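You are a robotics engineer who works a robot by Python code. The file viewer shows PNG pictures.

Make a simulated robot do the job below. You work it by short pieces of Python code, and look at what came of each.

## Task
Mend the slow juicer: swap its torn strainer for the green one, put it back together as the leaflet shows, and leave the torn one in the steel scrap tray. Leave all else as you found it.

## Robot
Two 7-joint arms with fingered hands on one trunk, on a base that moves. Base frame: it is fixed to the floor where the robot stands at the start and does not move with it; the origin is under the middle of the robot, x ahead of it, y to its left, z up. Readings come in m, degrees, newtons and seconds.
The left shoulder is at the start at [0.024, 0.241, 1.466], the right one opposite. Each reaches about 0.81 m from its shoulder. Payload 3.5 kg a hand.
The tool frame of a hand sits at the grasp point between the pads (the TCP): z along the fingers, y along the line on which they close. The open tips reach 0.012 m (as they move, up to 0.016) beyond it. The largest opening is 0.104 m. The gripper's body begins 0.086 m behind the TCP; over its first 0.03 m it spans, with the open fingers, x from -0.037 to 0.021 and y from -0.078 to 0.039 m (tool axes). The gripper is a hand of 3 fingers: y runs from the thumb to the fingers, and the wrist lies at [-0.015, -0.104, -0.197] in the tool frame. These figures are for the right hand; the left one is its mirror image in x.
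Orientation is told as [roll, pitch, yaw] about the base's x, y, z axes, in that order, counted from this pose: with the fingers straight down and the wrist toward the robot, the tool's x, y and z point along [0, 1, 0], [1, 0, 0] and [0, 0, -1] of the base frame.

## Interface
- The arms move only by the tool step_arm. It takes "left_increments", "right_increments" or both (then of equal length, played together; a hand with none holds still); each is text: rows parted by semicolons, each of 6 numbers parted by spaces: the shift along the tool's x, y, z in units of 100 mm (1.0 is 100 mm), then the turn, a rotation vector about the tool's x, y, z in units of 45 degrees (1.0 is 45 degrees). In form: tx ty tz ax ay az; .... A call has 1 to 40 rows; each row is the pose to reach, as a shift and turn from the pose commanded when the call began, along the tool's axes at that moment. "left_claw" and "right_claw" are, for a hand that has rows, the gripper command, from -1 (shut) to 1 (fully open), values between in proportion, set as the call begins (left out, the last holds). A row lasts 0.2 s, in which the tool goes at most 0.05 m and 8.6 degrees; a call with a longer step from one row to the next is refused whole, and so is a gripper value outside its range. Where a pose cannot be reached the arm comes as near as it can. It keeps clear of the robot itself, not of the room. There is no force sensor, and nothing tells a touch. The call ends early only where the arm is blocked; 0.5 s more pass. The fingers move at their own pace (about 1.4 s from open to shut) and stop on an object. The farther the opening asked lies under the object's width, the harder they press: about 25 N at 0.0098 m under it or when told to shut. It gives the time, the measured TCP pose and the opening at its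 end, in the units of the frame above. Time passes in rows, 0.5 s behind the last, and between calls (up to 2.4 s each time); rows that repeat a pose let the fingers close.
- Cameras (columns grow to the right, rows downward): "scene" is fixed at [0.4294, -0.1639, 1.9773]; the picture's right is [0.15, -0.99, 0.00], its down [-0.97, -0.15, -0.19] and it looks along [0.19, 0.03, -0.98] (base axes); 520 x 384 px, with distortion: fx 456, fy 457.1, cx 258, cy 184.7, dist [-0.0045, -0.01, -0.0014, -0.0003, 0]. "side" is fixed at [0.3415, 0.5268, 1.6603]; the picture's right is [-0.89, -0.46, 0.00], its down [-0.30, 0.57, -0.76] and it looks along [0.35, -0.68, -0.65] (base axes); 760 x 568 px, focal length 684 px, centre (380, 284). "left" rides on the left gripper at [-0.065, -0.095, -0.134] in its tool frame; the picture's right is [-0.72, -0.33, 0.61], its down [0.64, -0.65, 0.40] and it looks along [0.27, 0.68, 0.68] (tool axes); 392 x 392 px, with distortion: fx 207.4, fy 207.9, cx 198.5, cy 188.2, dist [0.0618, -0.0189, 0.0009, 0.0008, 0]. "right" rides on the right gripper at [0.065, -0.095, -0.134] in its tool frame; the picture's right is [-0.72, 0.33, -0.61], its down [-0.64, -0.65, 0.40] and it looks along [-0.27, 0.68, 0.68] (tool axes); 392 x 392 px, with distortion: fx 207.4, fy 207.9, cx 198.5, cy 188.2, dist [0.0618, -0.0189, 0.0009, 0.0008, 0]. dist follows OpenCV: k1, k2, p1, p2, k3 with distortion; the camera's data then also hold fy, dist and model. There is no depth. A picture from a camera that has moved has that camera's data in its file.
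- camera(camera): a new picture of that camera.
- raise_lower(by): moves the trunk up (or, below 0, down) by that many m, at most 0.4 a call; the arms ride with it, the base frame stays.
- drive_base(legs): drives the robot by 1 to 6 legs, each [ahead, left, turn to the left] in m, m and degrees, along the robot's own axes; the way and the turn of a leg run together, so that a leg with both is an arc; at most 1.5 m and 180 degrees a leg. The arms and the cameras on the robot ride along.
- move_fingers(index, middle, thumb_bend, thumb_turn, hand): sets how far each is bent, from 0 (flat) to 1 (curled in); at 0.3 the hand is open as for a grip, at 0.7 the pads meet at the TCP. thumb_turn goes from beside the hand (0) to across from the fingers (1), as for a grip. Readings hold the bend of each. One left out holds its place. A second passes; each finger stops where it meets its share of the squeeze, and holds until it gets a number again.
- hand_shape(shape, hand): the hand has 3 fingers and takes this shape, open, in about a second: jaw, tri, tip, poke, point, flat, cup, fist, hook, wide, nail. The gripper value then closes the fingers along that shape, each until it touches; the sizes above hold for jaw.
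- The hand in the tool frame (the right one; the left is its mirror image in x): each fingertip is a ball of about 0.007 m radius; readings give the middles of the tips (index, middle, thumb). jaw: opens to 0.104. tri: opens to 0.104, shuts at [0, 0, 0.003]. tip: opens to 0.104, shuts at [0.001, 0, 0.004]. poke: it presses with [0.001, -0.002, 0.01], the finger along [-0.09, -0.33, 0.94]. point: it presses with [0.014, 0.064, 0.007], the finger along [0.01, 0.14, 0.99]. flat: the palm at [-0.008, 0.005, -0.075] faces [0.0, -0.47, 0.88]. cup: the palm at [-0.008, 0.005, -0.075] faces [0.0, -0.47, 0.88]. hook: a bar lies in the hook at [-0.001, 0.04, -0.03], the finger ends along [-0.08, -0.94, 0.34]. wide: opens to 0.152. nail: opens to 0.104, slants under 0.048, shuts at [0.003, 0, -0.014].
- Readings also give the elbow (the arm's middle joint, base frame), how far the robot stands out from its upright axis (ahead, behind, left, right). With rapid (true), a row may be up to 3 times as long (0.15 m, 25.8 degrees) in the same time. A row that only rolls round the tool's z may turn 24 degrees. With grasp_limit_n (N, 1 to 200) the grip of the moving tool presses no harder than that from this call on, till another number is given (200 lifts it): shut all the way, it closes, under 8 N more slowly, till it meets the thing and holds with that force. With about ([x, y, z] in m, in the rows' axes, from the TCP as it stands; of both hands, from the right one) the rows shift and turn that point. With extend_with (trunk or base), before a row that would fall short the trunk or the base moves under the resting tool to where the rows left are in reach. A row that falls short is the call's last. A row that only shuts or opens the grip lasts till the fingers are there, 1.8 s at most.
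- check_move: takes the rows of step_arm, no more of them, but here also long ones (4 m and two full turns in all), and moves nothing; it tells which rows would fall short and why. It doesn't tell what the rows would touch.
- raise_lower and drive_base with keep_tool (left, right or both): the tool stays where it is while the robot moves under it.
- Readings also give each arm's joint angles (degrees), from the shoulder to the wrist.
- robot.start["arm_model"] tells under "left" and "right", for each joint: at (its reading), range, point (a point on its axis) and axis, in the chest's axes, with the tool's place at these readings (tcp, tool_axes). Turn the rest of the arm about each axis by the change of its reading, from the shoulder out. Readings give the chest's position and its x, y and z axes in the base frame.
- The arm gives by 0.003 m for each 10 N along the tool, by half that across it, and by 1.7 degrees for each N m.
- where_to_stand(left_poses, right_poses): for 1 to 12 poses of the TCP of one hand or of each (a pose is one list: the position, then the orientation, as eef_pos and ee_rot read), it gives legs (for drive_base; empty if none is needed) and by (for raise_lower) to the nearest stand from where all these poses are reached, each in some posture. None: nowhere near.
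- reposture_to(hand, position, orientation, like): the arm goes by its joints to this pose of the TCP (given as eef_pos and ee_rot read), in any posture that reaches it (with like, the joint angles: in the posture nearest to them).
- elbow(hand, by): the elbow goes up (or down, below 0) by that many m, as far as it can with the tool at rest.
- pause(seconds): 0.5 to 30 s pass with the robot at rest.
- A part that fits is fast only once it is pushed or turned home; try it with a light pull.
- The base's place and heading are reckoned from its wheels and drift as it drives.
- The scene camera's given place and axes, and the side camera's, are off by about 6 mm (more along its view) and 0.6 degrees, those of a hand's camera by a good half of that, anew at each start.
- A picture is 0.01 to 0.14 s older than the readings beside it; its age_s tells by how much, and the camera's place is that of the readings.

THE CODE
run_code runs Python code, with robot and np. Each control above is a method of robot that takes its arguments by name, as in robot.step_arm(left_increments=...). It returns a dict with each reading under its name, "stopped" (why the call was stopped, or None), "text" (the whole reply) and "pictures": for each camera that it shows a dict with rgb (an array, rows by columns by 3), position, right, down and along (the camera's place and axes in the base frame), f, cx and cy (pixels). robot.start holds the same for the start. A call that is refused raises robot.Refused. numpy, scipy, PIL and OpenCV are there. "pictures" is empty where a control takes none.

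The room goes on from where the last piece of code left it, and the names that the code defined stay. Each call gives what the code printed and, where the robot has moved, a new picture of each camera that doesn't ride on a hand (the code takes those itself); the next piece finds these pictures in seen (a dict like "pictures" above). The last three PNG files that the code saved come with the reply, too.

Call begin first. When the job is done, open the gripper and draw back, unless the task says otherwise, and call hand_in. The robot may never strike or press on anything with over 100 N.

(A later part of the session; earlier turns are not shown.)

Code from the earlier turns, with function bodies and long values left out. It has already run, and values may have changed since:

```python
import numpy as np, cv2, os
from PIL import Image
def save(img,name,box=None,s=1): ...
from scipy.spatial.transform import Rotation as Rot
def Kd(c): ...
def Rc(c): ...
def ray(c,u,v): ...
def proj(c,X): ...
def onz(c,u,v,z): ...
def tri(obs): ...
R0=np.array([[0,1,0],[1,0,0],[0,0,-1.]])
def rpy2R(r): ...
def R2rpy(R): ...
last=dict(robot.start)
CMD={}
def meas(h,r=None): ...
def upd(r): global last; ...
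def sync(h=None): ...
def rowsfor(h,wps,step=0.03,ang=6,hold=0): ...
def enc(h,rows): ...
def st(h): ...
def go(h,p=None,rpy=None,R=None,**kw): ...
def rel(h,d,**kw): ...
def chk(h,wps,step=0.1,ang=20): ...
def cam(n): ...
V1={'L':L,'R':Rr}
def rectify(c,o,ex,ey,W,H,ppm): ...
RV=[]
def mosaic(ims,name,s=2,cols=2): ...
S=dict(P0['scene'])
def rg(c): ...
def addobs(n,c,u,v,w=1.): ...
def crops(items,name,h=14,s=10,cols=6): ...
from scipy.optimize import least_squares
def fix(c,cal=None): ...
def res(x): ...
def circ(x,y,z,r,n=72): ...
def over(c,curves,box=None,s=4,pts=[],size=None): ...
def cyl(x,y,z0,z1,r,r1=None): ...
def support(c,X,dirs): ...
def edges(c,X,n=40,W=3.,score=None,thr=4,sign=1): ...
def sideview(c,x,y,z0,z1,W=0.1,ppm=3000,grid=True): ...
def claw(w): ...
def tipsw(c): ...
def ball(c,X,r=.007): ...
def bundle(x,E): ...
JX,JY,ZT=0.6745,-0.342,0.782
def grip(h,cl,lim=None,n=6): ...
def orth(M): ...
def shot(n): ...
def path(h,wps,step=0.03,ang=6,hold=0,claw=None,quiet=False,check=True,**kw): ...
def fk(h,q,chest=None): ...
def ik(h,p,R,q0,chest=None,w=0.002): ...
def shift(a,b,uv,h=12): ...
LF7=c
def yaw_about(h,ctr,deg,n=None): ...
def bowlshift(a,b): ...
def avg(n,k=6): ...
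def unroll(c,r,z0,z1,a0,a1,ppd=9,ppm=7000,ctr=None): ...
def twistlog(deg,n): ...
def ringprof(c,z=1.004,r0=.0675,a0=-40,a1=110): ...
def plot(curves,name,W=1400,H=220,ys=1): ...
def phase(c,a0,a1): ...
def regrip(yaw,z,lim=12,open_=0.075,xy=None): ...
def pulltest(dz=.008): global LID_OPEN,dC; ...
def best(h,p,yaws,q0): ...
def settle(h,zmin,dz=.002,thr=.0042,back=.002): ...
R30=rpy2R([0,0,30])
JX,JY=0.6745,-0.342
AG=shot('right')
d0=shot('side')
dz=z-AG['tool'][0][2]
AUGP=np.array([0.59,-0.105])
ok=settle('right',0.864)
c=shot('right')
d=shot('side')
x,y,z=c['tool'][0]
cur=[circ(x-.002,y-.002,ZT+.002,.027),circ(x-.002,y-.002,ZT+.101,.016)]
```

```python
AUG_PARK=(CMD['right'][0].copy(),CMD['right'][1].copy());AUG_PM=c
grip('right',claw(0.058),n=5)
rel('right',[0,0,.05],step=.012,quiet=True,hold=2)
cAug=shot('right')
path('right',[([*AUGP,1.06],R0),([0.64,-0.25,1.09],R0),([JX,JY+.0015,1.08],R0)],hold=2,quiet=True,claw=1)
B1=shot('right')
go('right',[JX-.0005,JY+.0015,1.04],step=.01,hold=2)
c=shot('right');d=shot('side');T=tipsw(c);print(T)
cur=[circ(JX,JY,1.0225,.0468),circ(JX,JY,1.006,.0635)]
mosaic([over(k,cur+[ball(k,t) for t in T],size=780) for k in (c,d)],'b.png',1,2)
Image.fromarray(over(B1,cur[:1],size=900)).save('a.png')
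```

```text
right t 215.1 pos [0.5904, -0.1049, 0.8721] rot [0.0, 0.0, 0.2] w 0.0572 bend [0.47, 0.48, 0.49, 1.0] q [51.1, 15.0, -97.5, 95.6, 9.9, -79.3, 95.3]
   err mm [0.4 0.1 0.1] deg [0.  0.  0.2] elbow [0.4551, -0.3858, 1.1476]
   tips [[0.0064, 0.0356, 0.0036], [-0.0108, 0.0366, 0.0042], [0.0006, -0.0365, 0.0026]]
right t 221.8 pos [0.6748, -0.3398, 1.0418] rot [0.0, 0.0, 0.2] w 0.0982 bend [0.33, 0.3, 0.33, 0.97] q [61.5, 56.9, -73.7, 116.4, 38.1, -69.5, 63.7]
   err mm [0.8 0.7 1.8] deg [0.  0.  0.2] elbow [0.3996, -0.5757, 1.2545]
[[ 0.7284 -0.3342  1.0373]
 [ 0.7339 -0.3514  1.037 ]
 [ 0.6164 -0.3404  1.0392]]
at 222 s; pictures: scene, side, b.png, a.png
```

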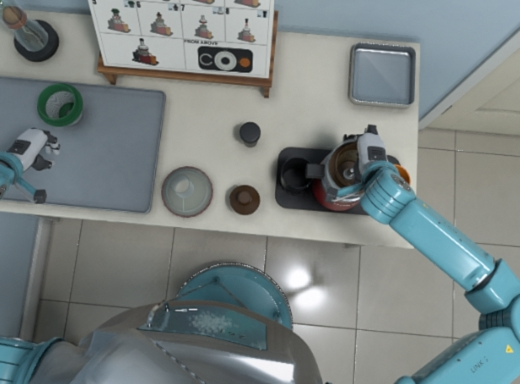

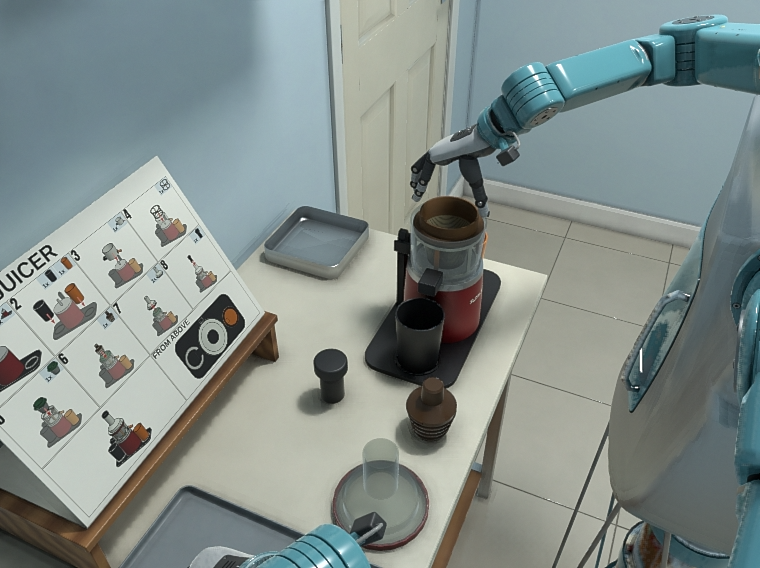

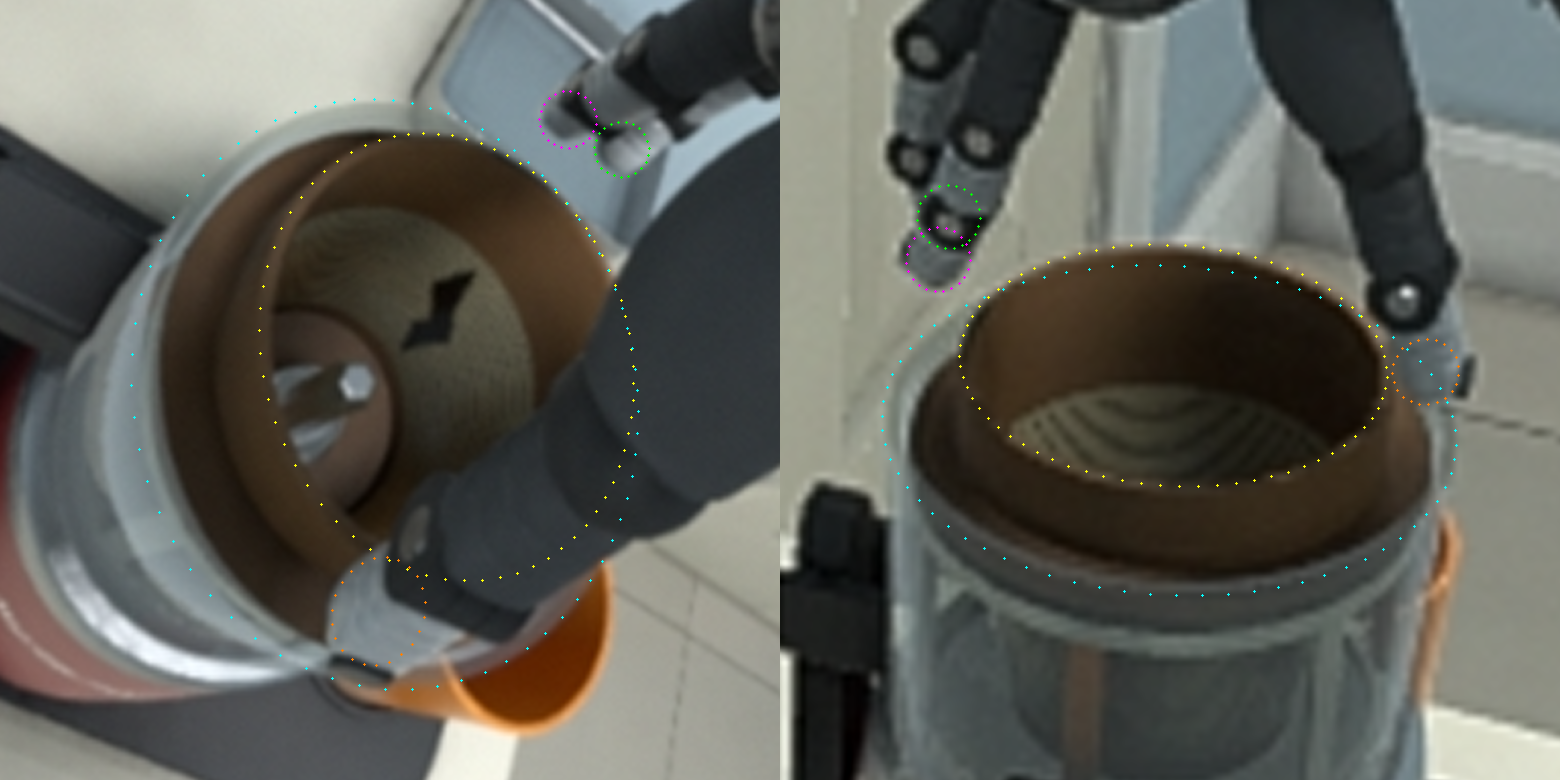

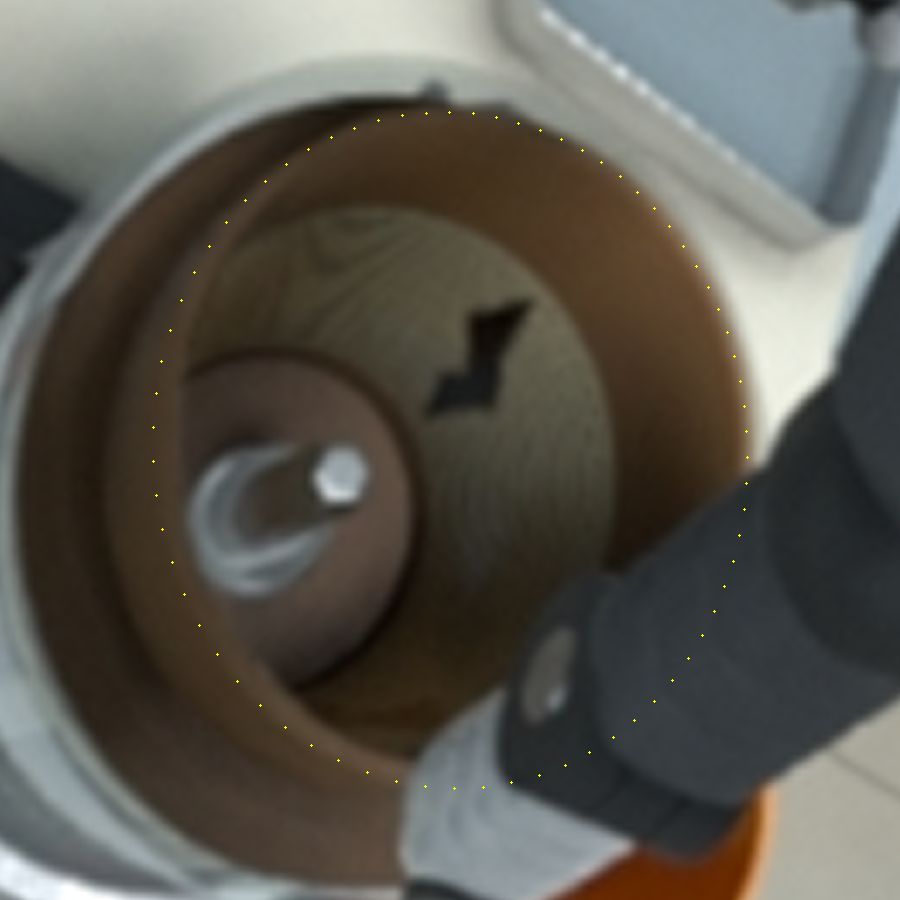

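```python
grip('right',1,200,n=4)
if last['right_width']<0.102:
    upd(robot.hand_shape(shape='jaw',hand='right'));st('right');print(last['right_fingertips'])
c=shot('right');d=shot('side');T=tipsw(c);print(T)
mosaic([over(k,cur+[ball(k,t) for t in T],size=780) for k in (c,d)],'b.png',1,2)
```

```text
right t 222.9 pos [0.6747, -0.3401, 1.0418] rot [0.0, 0.0, 0.2] w 0.0982 bend [0.33, 0.3, 0.33, 0.97] q [61.5, 56.9, -73.7, 116.4, 38.2, -69.6, 63.7]
   err mm [0.7 0.4 1.8] deg [0.  0.  0.2] elbow [0.3996, -0.5757, 1.2545]
   tips [[0.006, 0.0534, 0.0038], [-0.0112, 0.0589, 0.0041], [0.0, -0.0586, 0.0019]]
right t 223.8 pos [0.6747, -0.3401, 1.0418] rot [0.0, 0.0, 0.2] w 0.0982 bend [0.33, 0.3, 0.33, 0.97] q [61.5, 56.9, -73.7, 116.4, 38.2, -69.6, 63.7]
[[0.006, 0.0534, 0.0038], [-0.0112, 0.0589, 0.0041], [0.0, -0.0586, 0.0019]]
[[ 0.7282 -0.3345  1.0373]
 [ 0.7338 -0.3517  1.037 ]
 [ 0.6162 -0.3406  1.0392]]
at 224 s; pictures: scene, side, b.png
```

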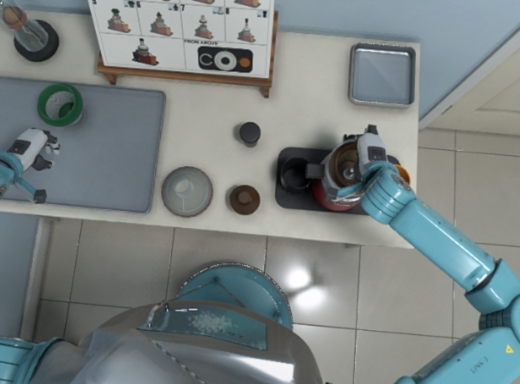

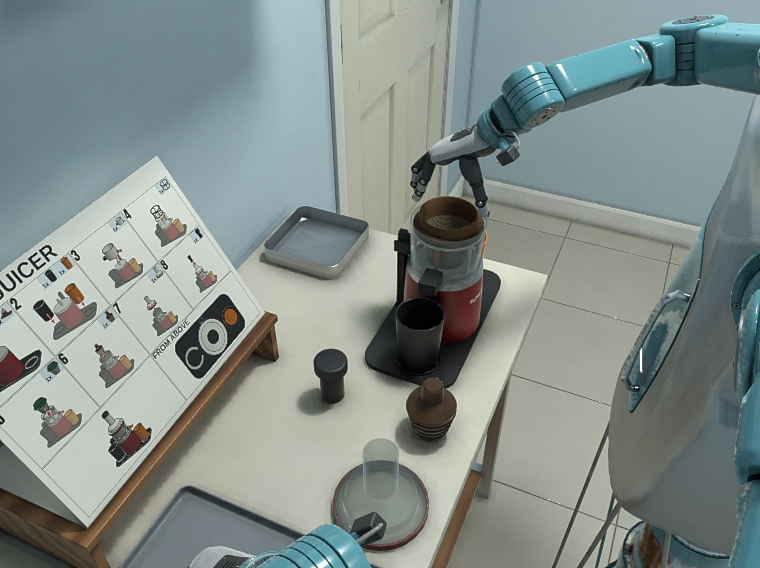

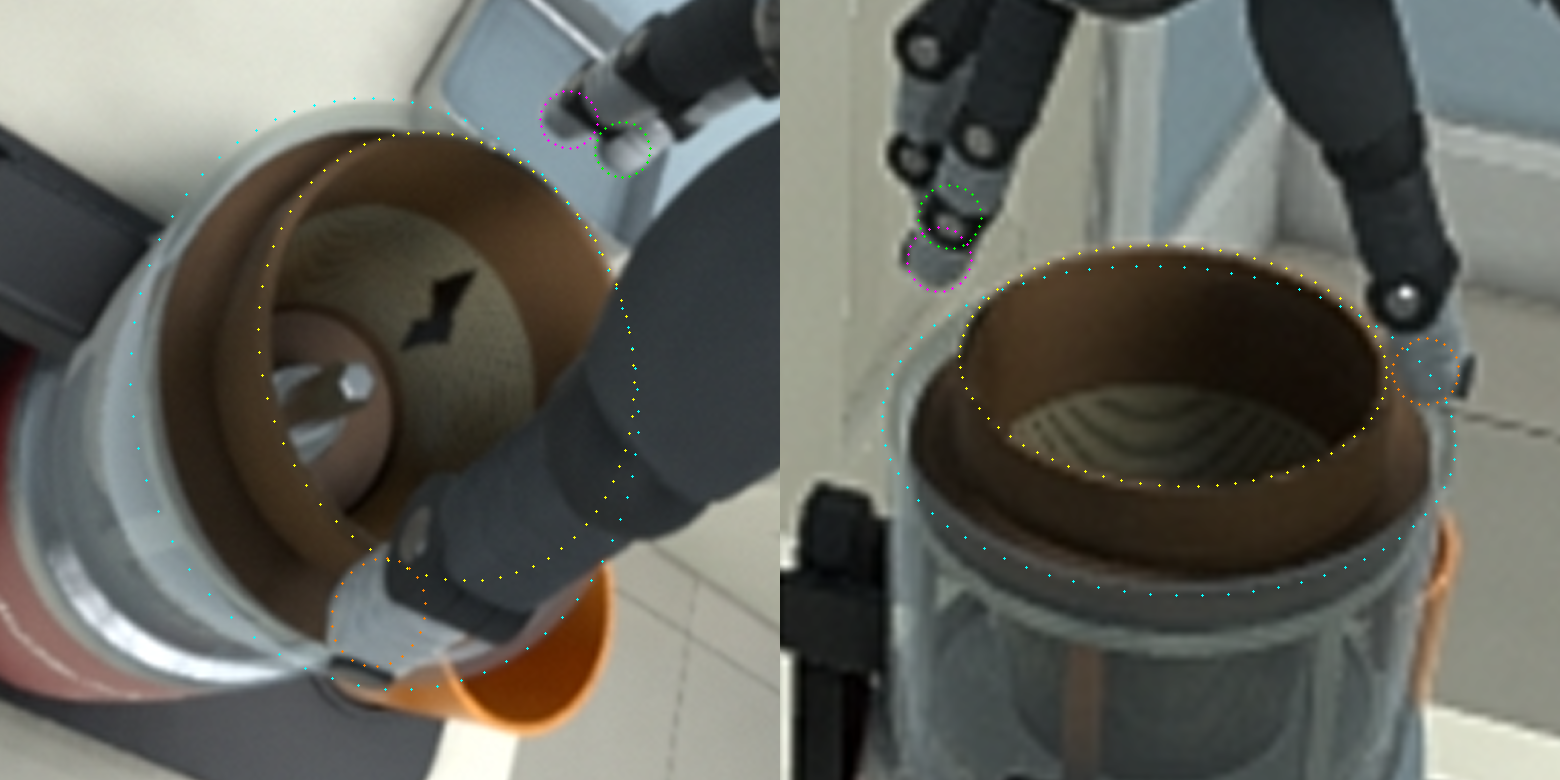

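```python
rel('right',[0,0,.02],quiet=True)
upd(robot.hand_shape(shape='wide',hand='right'));st('right');print(last['right_fingertips'])
upd(robot.hand_shape(shape='jaw',hand='right'));st('right');print(last['right_fingertips'])
```

```text
right t 225.4 pos [0.6763, -0.339, 1.0616] rot [0.0, 0.0, 0.2] w 0.1507 bend [0.15, 0.17, 0.0, 1.0] q [63.4, 57.3, -72.3, 117.7, 40.9, -71.9, 62.7]
[[0.0059, 0.0806, -0.0136], [-0.0112, 0.0816, -0.0126], [0.001, -0.0835, -0.0152]]
right t 226.3 pos [0.6764, -0.339, 1.0615] rot [0.0, 0.0, 0.2] w 0.1037 bend [0.29, 0.28, 0.3, 0.97] q [63.4, 57.3, -72.3, 117.7, 40.9, -71.9, 62.7]
[[0.0061, 0.0599, 0.0017], [-0.0111, 0.0621, 0.0026], [0.0009, -0.0607, 0.001]]
at 226 s; pictures: scene, side
```

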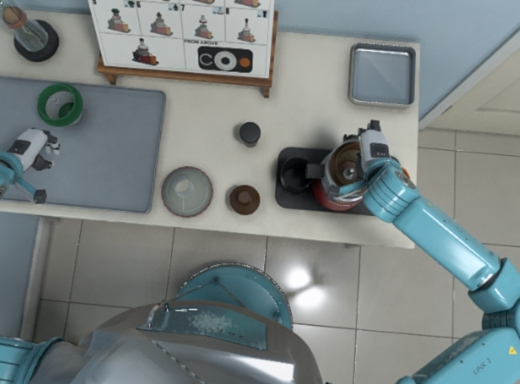

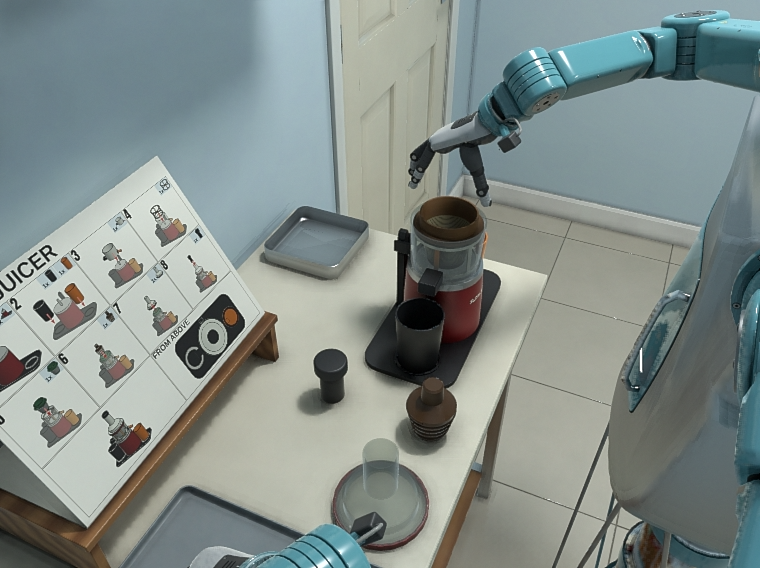

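```python
d00=shot('side')
go('right',[JX-.001,JY+.0012,1.0175],step=.007,hold=2)
c=shot('right');d=shot('side');T=tipsw(c);print(T,bowlshift(d00,d))
grip('right',-1,12)
STR_IN=(CMD['right'][0].copy(),CMD['right'][1].copy());SG=shot('right');d0=shot('side');print(SG['tool'][0],tipsw(SG))
rel('right',[0,0,.010],step=.003,hold=2)
c2=shot('right');d2=shot('side');print(bowlshift(d0,d2))
mosaic([over(k,[],box=(385,170,505,320),s=6.5) for k in (d0,d2)],'a.png',1,2)
mosaic([k['rgb'] for k in (SG,c2)],'b.png',2,2)
```

```text
right t 228.4 pos [0.6747, -0.3399, 1.0194] rot [-0.1, 0.2, 0.1] w 0.0973 bend [0.3, 0.3, 0.33, 0.97] q [60.0, 56.4, -75.7, 114.9, 35.4, -67.1, 65.1]
   err mm [1.2 0.9 1.9] deg [-0.1  0.2  0.1] elbow [0.3971, -0.572, 1.2492]
[[ 0.7338 -0.3354  1.016 ]
 [ 0.7337 -0.3517  1.0159]
 [ 0.6154 -0.3407  1.0175]] {'spout': array([-0.05, -0.05], dtype=float32), 'fork': array([-0.  ,  0.02], dtype=float32), 'ring': array([ 0.1 , -0.12], dtype=float32), 'text': array([ 0.02, -0.01], dtype=float32), 'wiper': array([-0.01, -0.07], dtype=float32), 'plate': array([-0.03, -0.02], dtype=float32)}
right t 230.3 pos [0.6747, -0.3398, 1.0194] rot [-0.1, 0.1, 0.1] w 0.0886 bend [0.35, 0.34, 0.39, 0.98] q [60.0, 56.4, -75.8, 114.9, 35.4, -67.0, 65.1]
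   err mm [1.2 1.  1.9] deg [-0.1  0.1  0.1] elbow [0.3971, -0.572, 1.2492]
   tips [[0.0062, 0.0529, 0.0044], [-0.0111, 0.0528, 0.0047], [0.001, -0.0507, 0.0029]]
[ 0.6748 -0.3405  1.0195] [[ 0.7277 -0.3342  1.0151]
 [ 0.7276 -0.3515  1.0148]
 [ 0.6241 -0.3396  1.0167]]
right t 231.6 pos [0.6749, -0.3403, 1.0288] rot [-0.1, 0.2, 0.1] w 0.0886 bend [0.35, 0.34, 0.39, 0.98] q [60.9, 56.7, -75.1, 115.8, 36.6, -68.1, 64.7]
   err mm [1.4 0.5 1.3] deg [-0.1  0.2  0.1] elbow [0.3971, -0.5723, 1.254]
{'spout': array([ 0.  , -0.01], dtype=float32), 'fork': array([ 0.01, -0.  ], dtype=float32), 'ring': array([0.11, 0.08], dtype=float32), 'text': array([-0.02,  0.02], dtype=float32), 'wiper': array([ 0.21, -0.69], dtype=float32), 'plate': array([ 0.01, -0.  ], dtype=float32)}
at 232 s; pictures: scene, side, a.png, b.png
```

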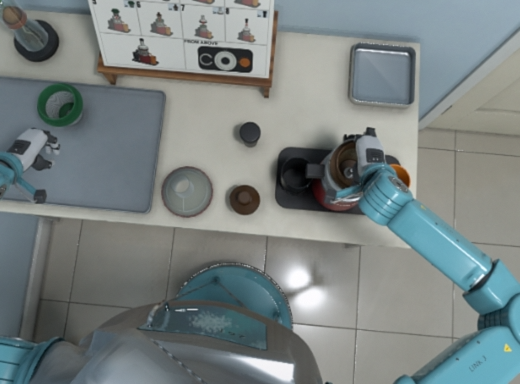

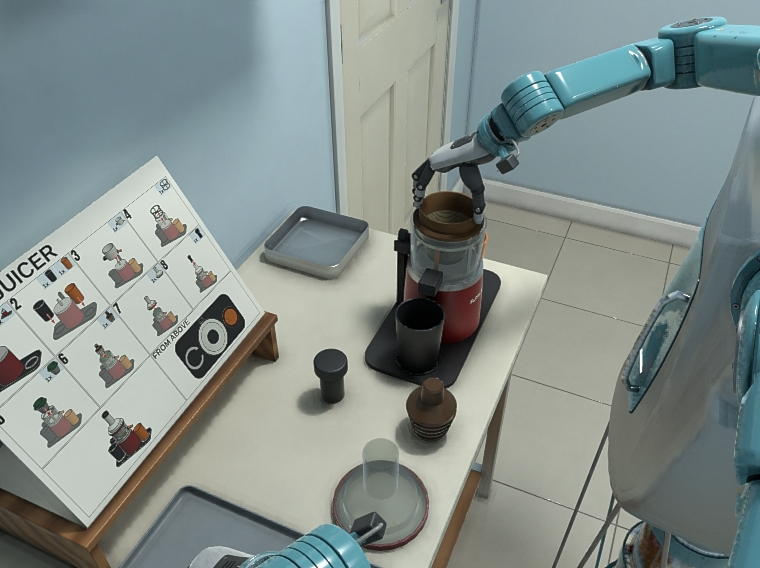

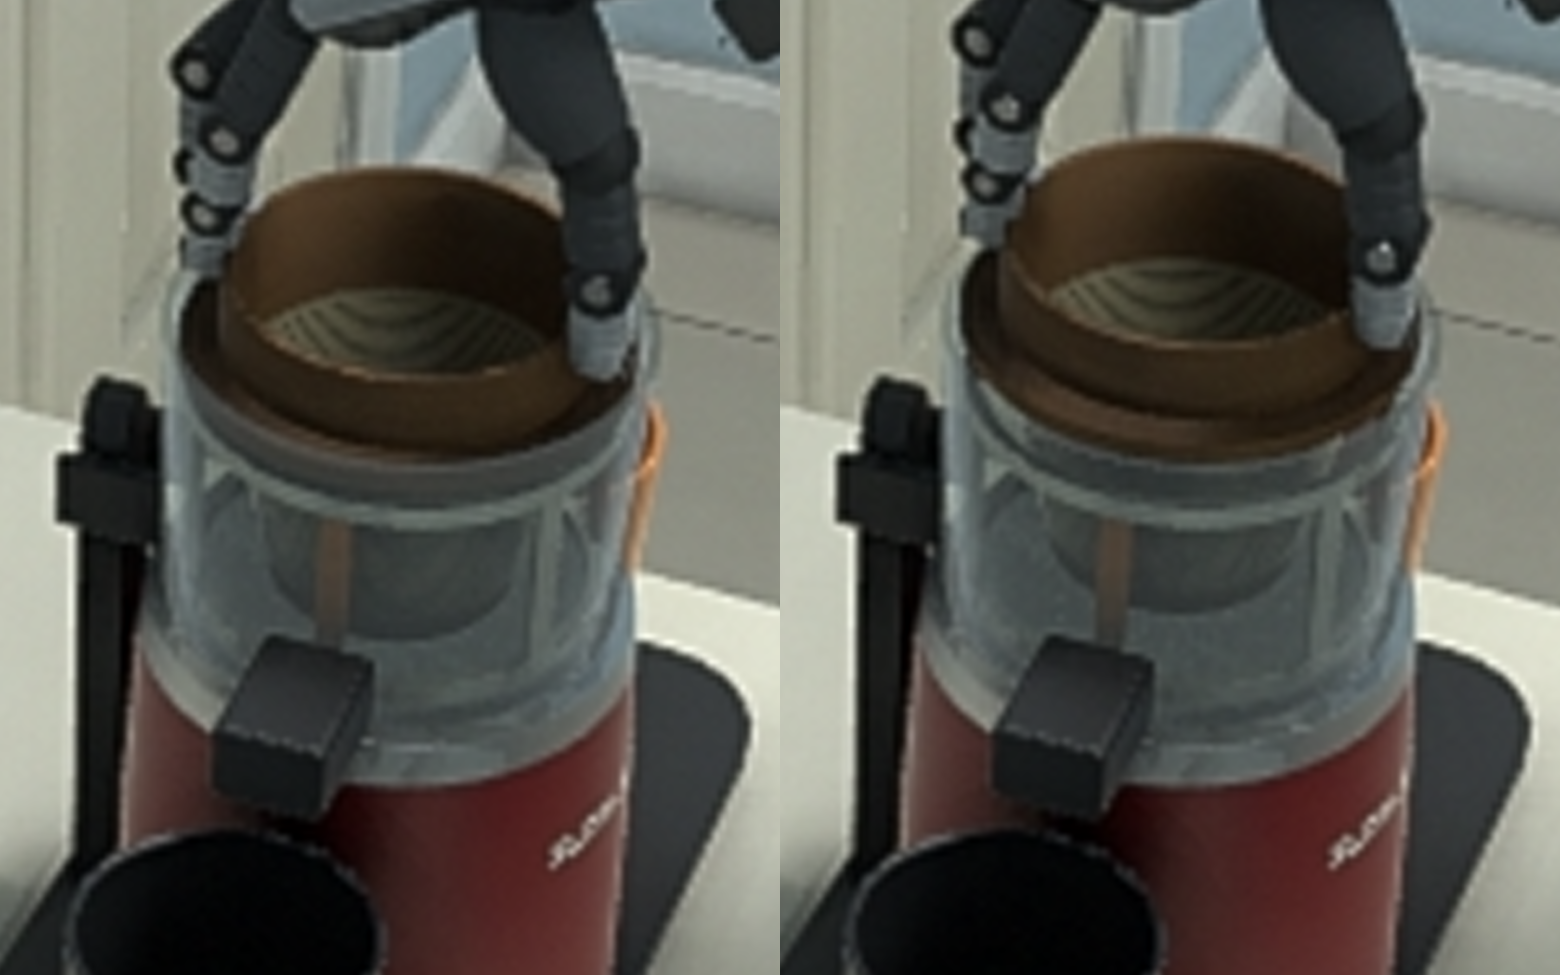

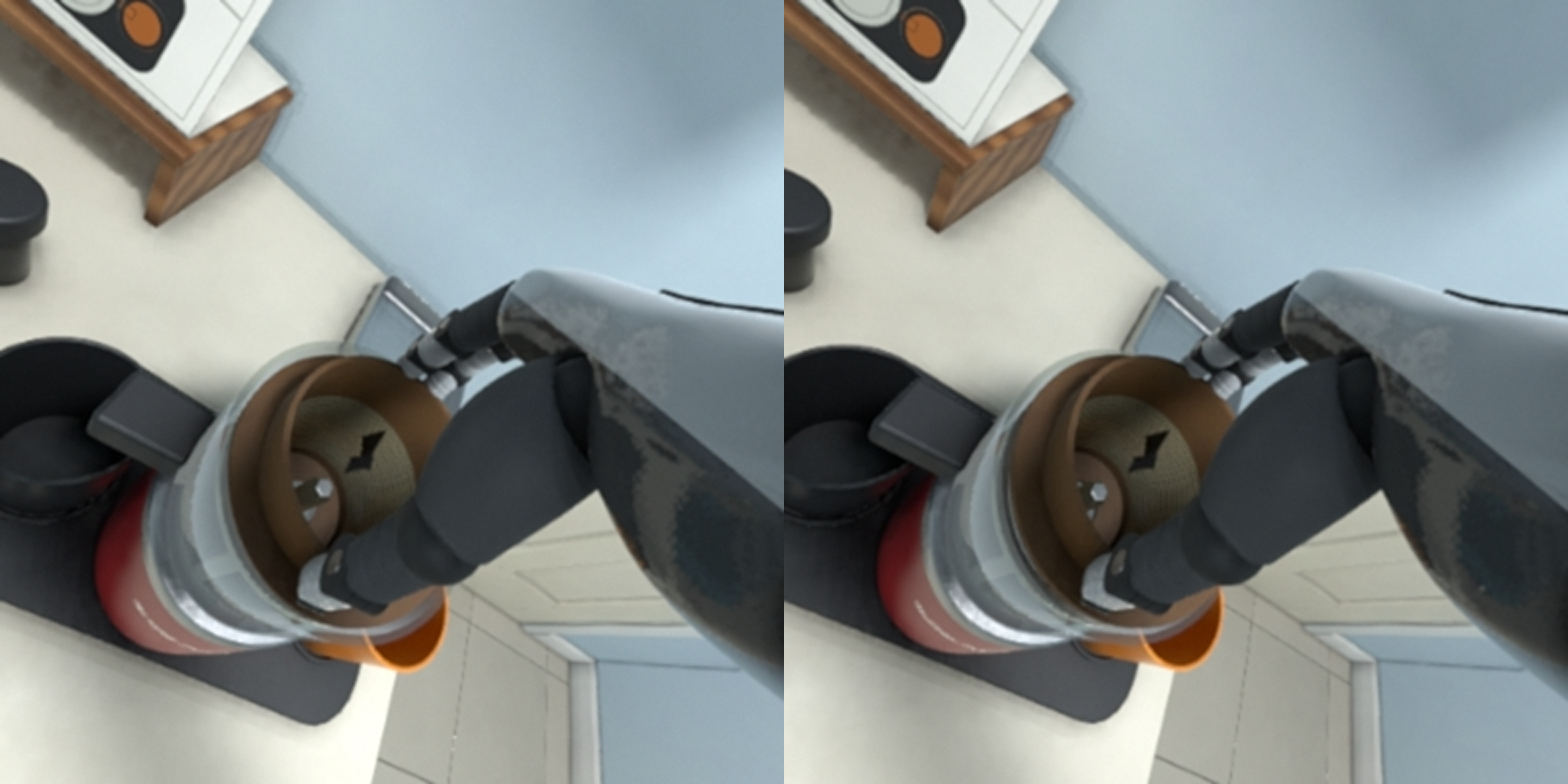

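```python
rel('right',[0,0,.09],step=.008,hold=2)
c=shot('right');d=shot('side');x,y,z=c['tool'][0];dz=z-SG['tool'][0][2];print(dz,bowlshift(d0,d))
cur=[circ(JX,JY,1.0225+dz,.0468),circ(JX,JY,1.003+dz,.057),circ(JX,JY,.935+dz,.033)]
SH=(c,d)
mosaic([over(c,cur,size=780),over(d,cur,box=(375,120,535,280),size=780)],'a.png',1,2)
```

```text
right t 234.5 pos [0.6754, -0.342, 1.1187] rot [-0.1, 0.2, 0.1] w 0.0896 bend [0.35, 0.34, 0.38, 0.98] q [71.2, 58.5, -70.4, 120.5, 49.2, -77.8, 61.0]
   err mm [ 1.9 -1.2  1.2] deg [-0.1  0.2  0.1] elbow [0.4069, -0.5813, 1.2881]
0.09903235831454094 {'spout': array([0.06, 0.05], dtype=float32), 'fork': array([ 0.01, -0.  ], dtype=float32), 'ring': array([17.16, -9.23], dtype=float32), 'text': array([-0.06,  0.05], dtype=float32), 'wiper': array([-5.37,  1.42], dtype=float32), 'plate': array([-0.06,  0.04], dtype=float32)}
at 235 s; pictures: scene, side, a.png
```

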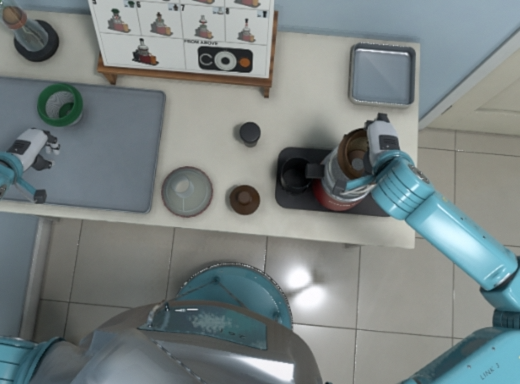

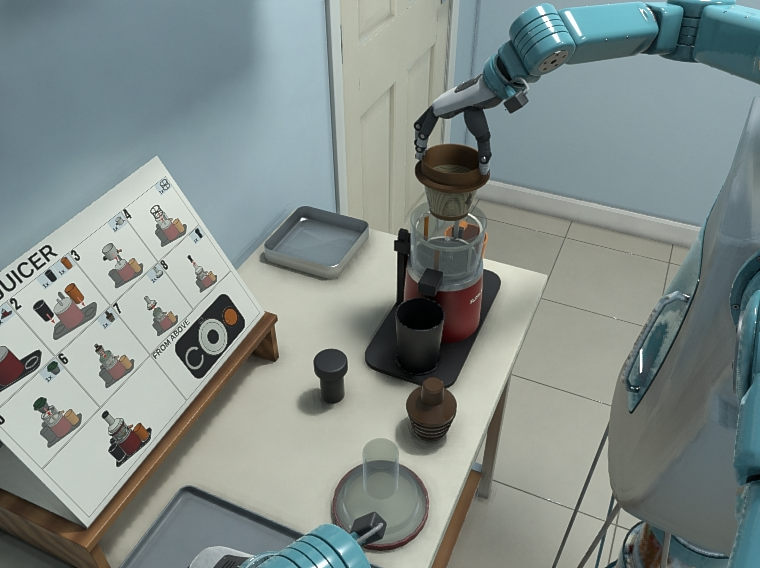

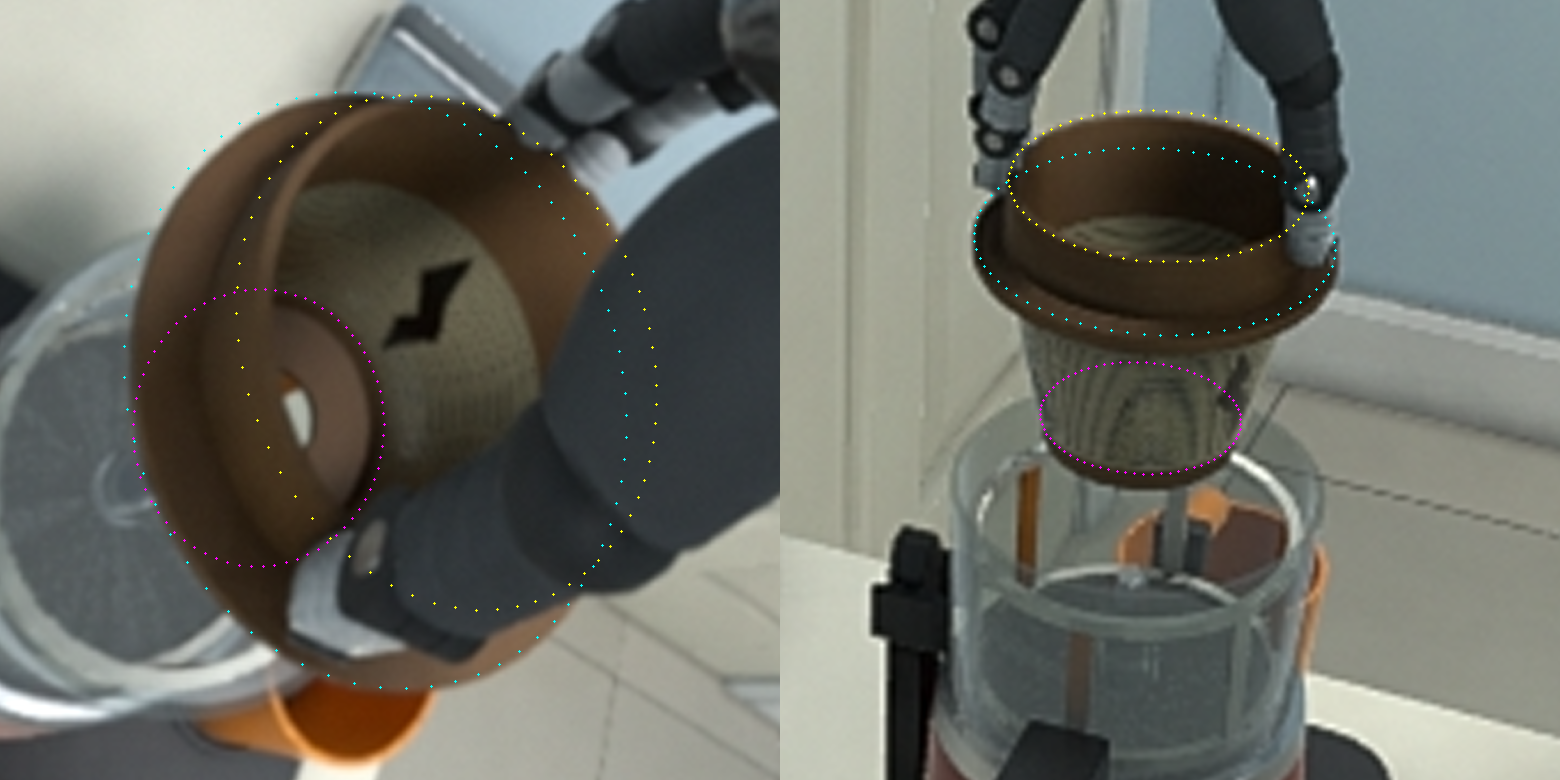

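```python
HP=np.array([0.705,0.005])
path('right',[([0.68,-0.25,1.135],R0),([0.70,-0.1,1.08],rpy2R([0,0,20])),([*HP,1.02],R30),([*HP,0.89],R30)],step=.02,hold=2)
c=shot('right');d=shot('side');x,y,z=c['tool'][0]
cur=[circ(x,y,z+.003,.0468),circ(x,y,z-.089,.031),circ(x,y,ZT+.002,.031)]
mosaic([over(c,cur,size=780),over(d,cur,size=780)],'a.png',1,2)
```

```text
right t 240.6 pos [0.705, 0.0052, 0.891] rot [0.0, -0.2, 29.9] w 0.0889 bend [0.35, 0.34, 0.39, 0.98] q [58.1, -4.7, -88.3, 54.6, 31.2, -45.4, 47.5]
   err mm [0.  0.2 1. ] deg [ 0.1 -0.2 -0.1] elbow [0.4804, -0.2834, 1.1783]
at 241 s; pictures: scene, side, a.png
```

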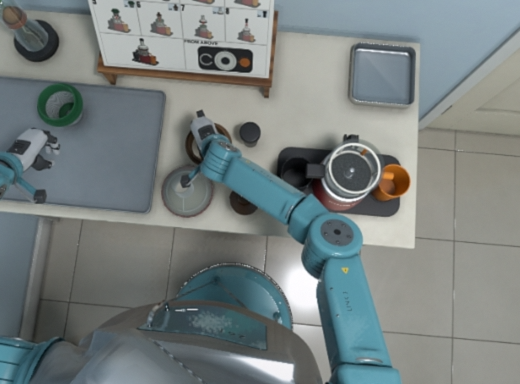

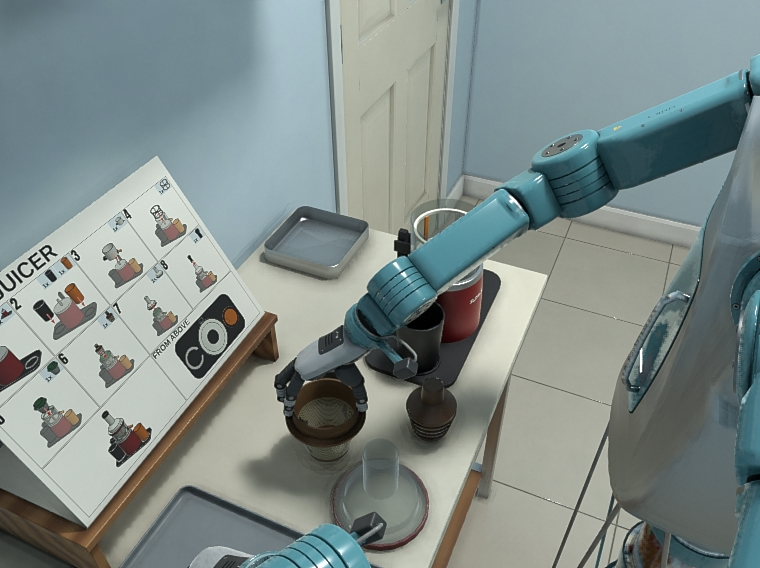

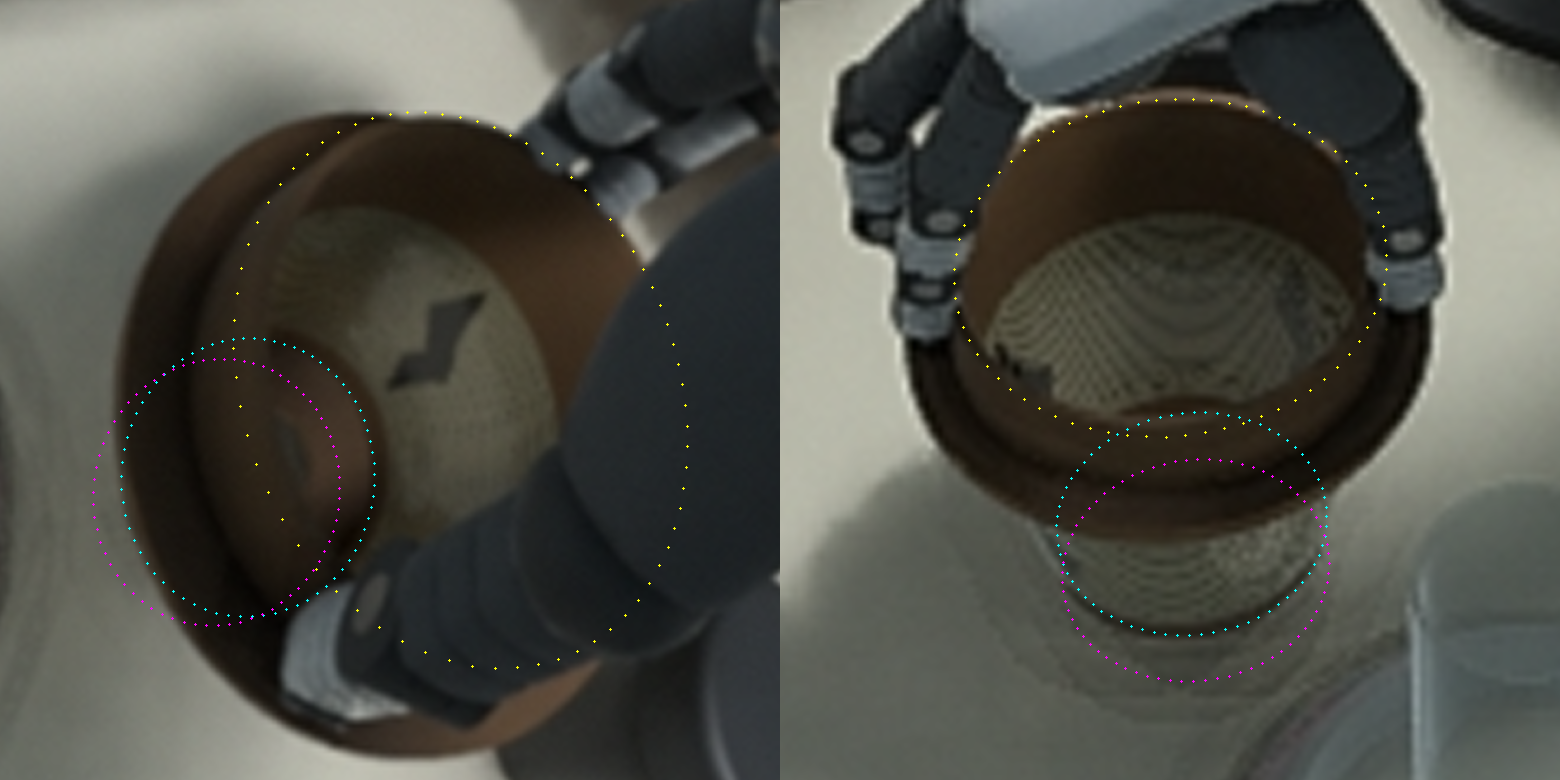

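```python
go('right',[*HP,0.880],step=.004,quiet=True)
ok=settle('right',0.862);print(ok)
STR_H=(CMD['right'][0].copy(),CMD['right'][1].copy())
if ok:
    grip('right',1,n=3)
    upd(robot.hand_shape(shape='wide',hand='right'));st('right')
    rel('right',[0,0,.05],step=.012,quiet=True,hold=2)
    cT=shot('right')
    path('right',[([*HP,1.05],R30),([0.64,-0.22,1.12],rpy2R([0,0,15])),([0.62,-0.42,1.10],R0)],hold=2,quiet=True)
    upd(robot.hand_shape(shape='jaw',hand='right'))
E1=shot('right');dE=avg('side',3);sE=avg('scene',3)
cur=[circ(*HP,.876,.0468),circ(*HP,.857,.057),circ(*HP,.784,.031)]
mosaic([over(k,cur,size=700) for k in (cT,dE,sE)]+[over(E1,[circ(JX,JY,1.006,.0635)],size=700)],'a.png',1,2)
```

```text
cmd 0.8780 meas 0.8791 0.0889 [0.0, -0.2, 29.9]
  cmd 0.8760 meas 0.8771 0.0882 [0.0, -0.2, 29.9]
  cmd 0.8740 meas 0.8757 0.0898 [0.0, -0.2, 29.9]
  cmd 0.8720 meas 0.8741 0.0886 [-0.1, -0.2, 29.9]
  cmd 0.8700 meas 0.8741 0.0883 [0.0, -0.3, 29.9]
  cmd 0.8680 meas 0.8736 0.088 [0.0, 0.0, 29.9]
True
right t 251.4 pos [0.7053, 0.0046, 0.8706] rot [0.2, 0.2, 30.0] w 0.0982 bend [0.3, 0.3, 0.34, 0.97] q [56.2, -6.8, -88.4, 48.7, 31.3, -41.7, 45.7]
   err mm [ 0.3 -0.4  0.6] deg [ 0.1  0.3 -0. ] elbow [0.4739, -0.2747, 1.17]
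   tips [[0.0057, 0.0582, 0.0034], [-0.0106, 0.0587, 0.0044], [0.0002, -0.0589, 0.0017]]
right t 252.3 pos [0.7053, 0.0046, 0.8706] rot [0.2, 0.2, 30.0] w 0.1495 bend [0.15, 0.17, 0.0, 1.0] q [56.2, -6.8, -88.4, 48.7, 31.2, -41.7, 45.7]
at 260 s; pictures: scene, side, a.png
```

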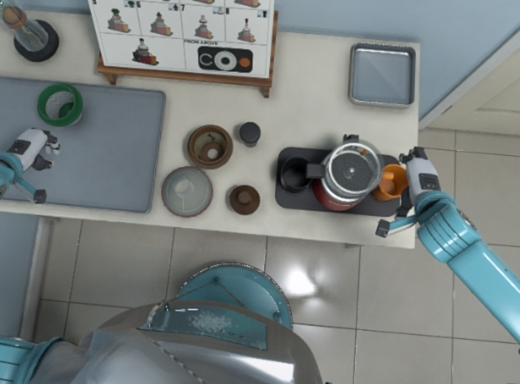

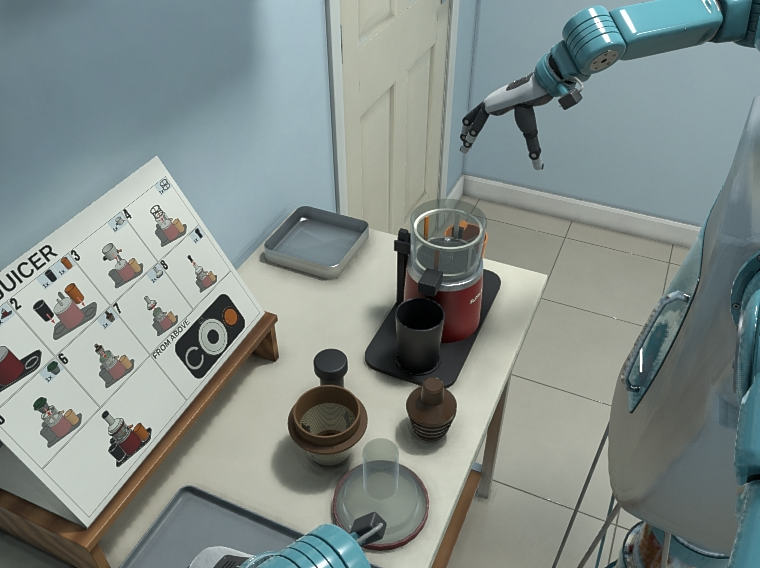

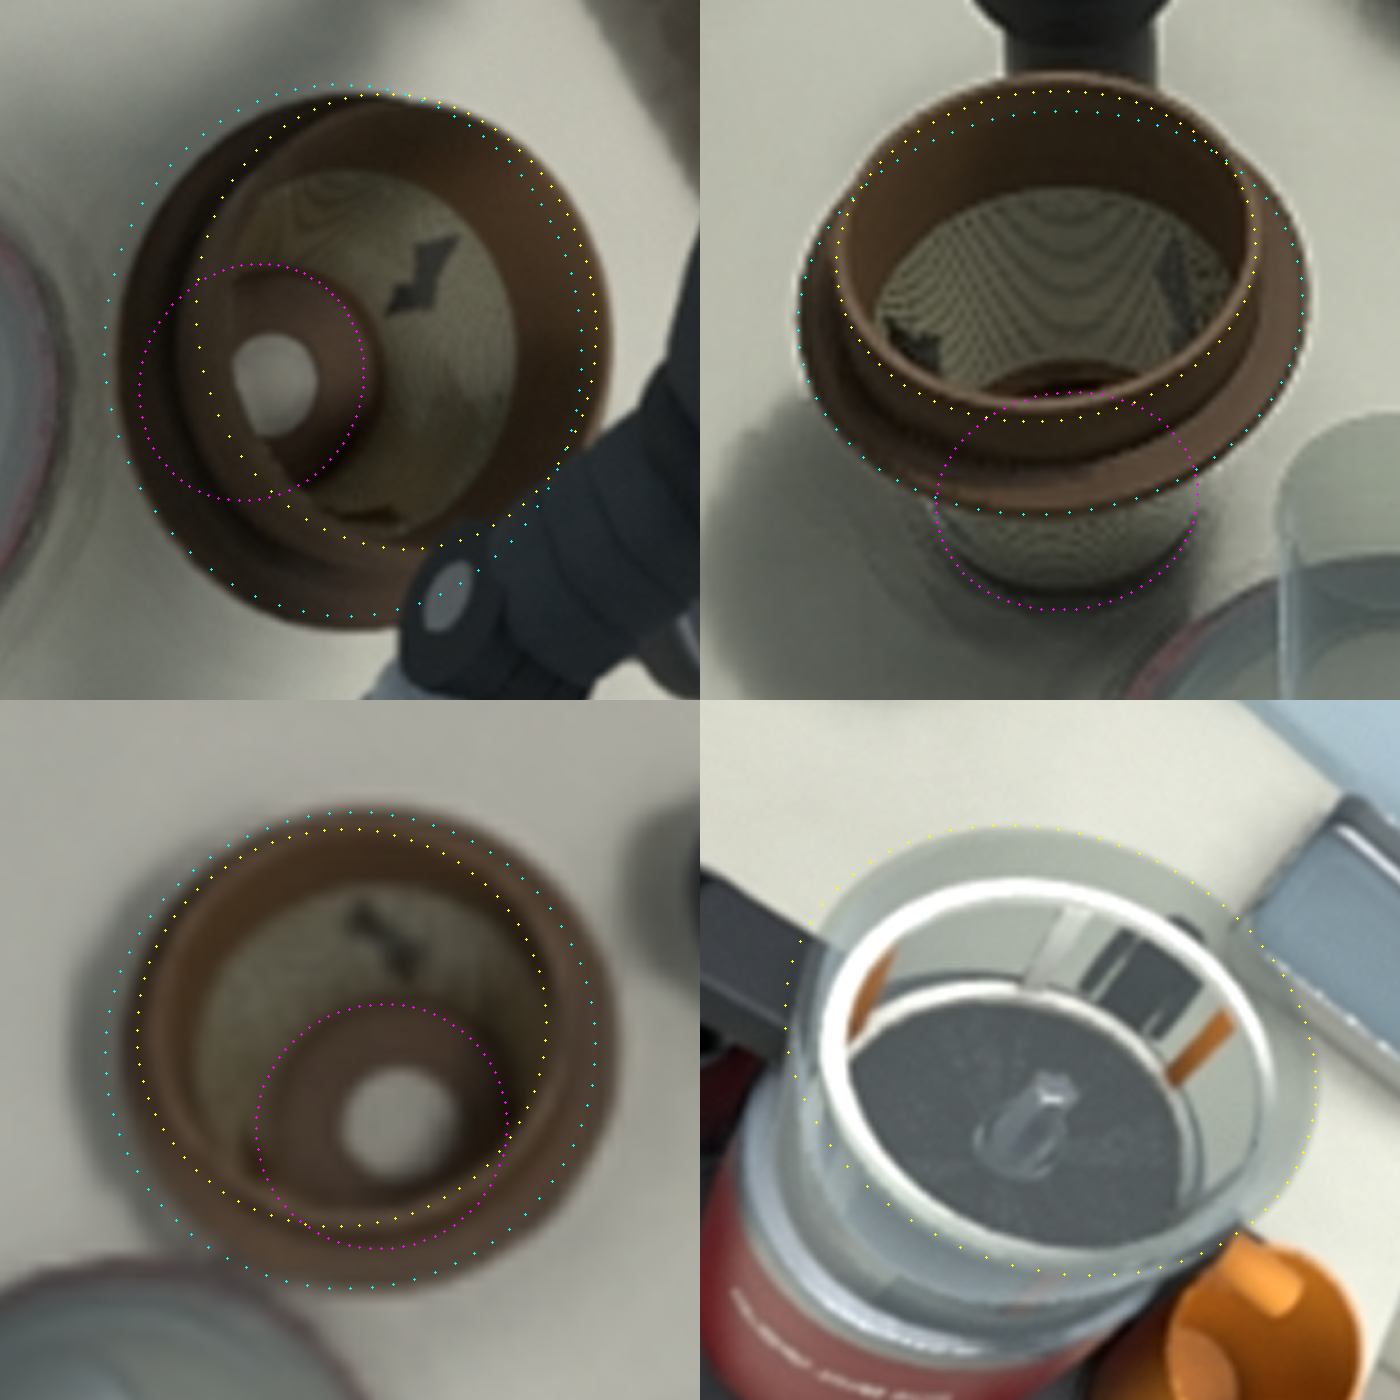

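```python
def fitshape(views,model,x0,score=None,sign=1,prior=None,Ws=(7,3,2),n=48,thr=4):
    x=np.array(x0,float)
    for W in Ws:
        E=[(fix(c),edges(c,model(x),n=n,W=W*(1 if c['name'] in('left','right') else .6),score=score,sign=sign,thr=thr)) for c in views]
        E=[e for e in E if e[1] is not None]
        def f(x):
            r=[support(c,model(x),d)-s for c,(d,s) in E]
            if prior is not None: r.append((x-x0)/prior)
            return np.concatenate(r)
        s=least_squares(f,x,loss='cauchy',f_scale=.6,x_scale=.002);x=s.x
    print('fit',x,'n',[len(e[1][1]) for e in E],'med',np.median(np.abs(s.fun)).round(2));return x
def strainer(x,ax=0,ay=0,rf=.0575,d0=.019,d1=.024):
    Q=Rot.from_euler('xy',[ax,ay]).as_matrix()
    P=np.vstack([circ(0,0,0,.0468),circ(0,0,-d0,rf),circ(0,0,-d1,rf)])
    return P@Q.T+np.array(x[:3])
green=lambda g: g[...,1]-(g[...,0]+g[...,2])/2
brown=lambda g: g[...,0]-g[...,2]*0.3-g[...,1]*0.7
gv=[V1['G1'],V1['G2'],V1['L'],S,LF7,RV[2]]
xg=fitshape(gv,lambda x:strainer(x,rf=x[3],d0=x[4],d1=x[5]),[.757,.392,.882,.0575,.019,.024],score=green,sign=-1,Ws=(10,5,2.5),thr=2)
xt=fitshape([cT,dE,sE],lambda x:strainer(x,rf=xg[3],d0=xg[4],d1=xg[5]),[.706,.001,.878])
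RF,D0,D1_=xg[3:]
def scur(x,ax=0,ay=0): P=strainer(x,ax,ay,RF,D0,D1_);return [P[:72],P[72:144],P[144:]]
mosaic([over(k,scur(xg),size=500) for k in gv[:4]]+[over(k,scur(xt),size=500) for k in (cT,dE)],'a.png',1,3)
```

```text
fit [0.7557 0.4014 0.8788 0.0574 0.0218 0.0256] n [48, 48, 48, 48, 47, 48] med 0.19
fit [0.7069 0.0015 0.8777] n [41, 43, 47] med 0.24
at 260 s; pictures: a.png
```

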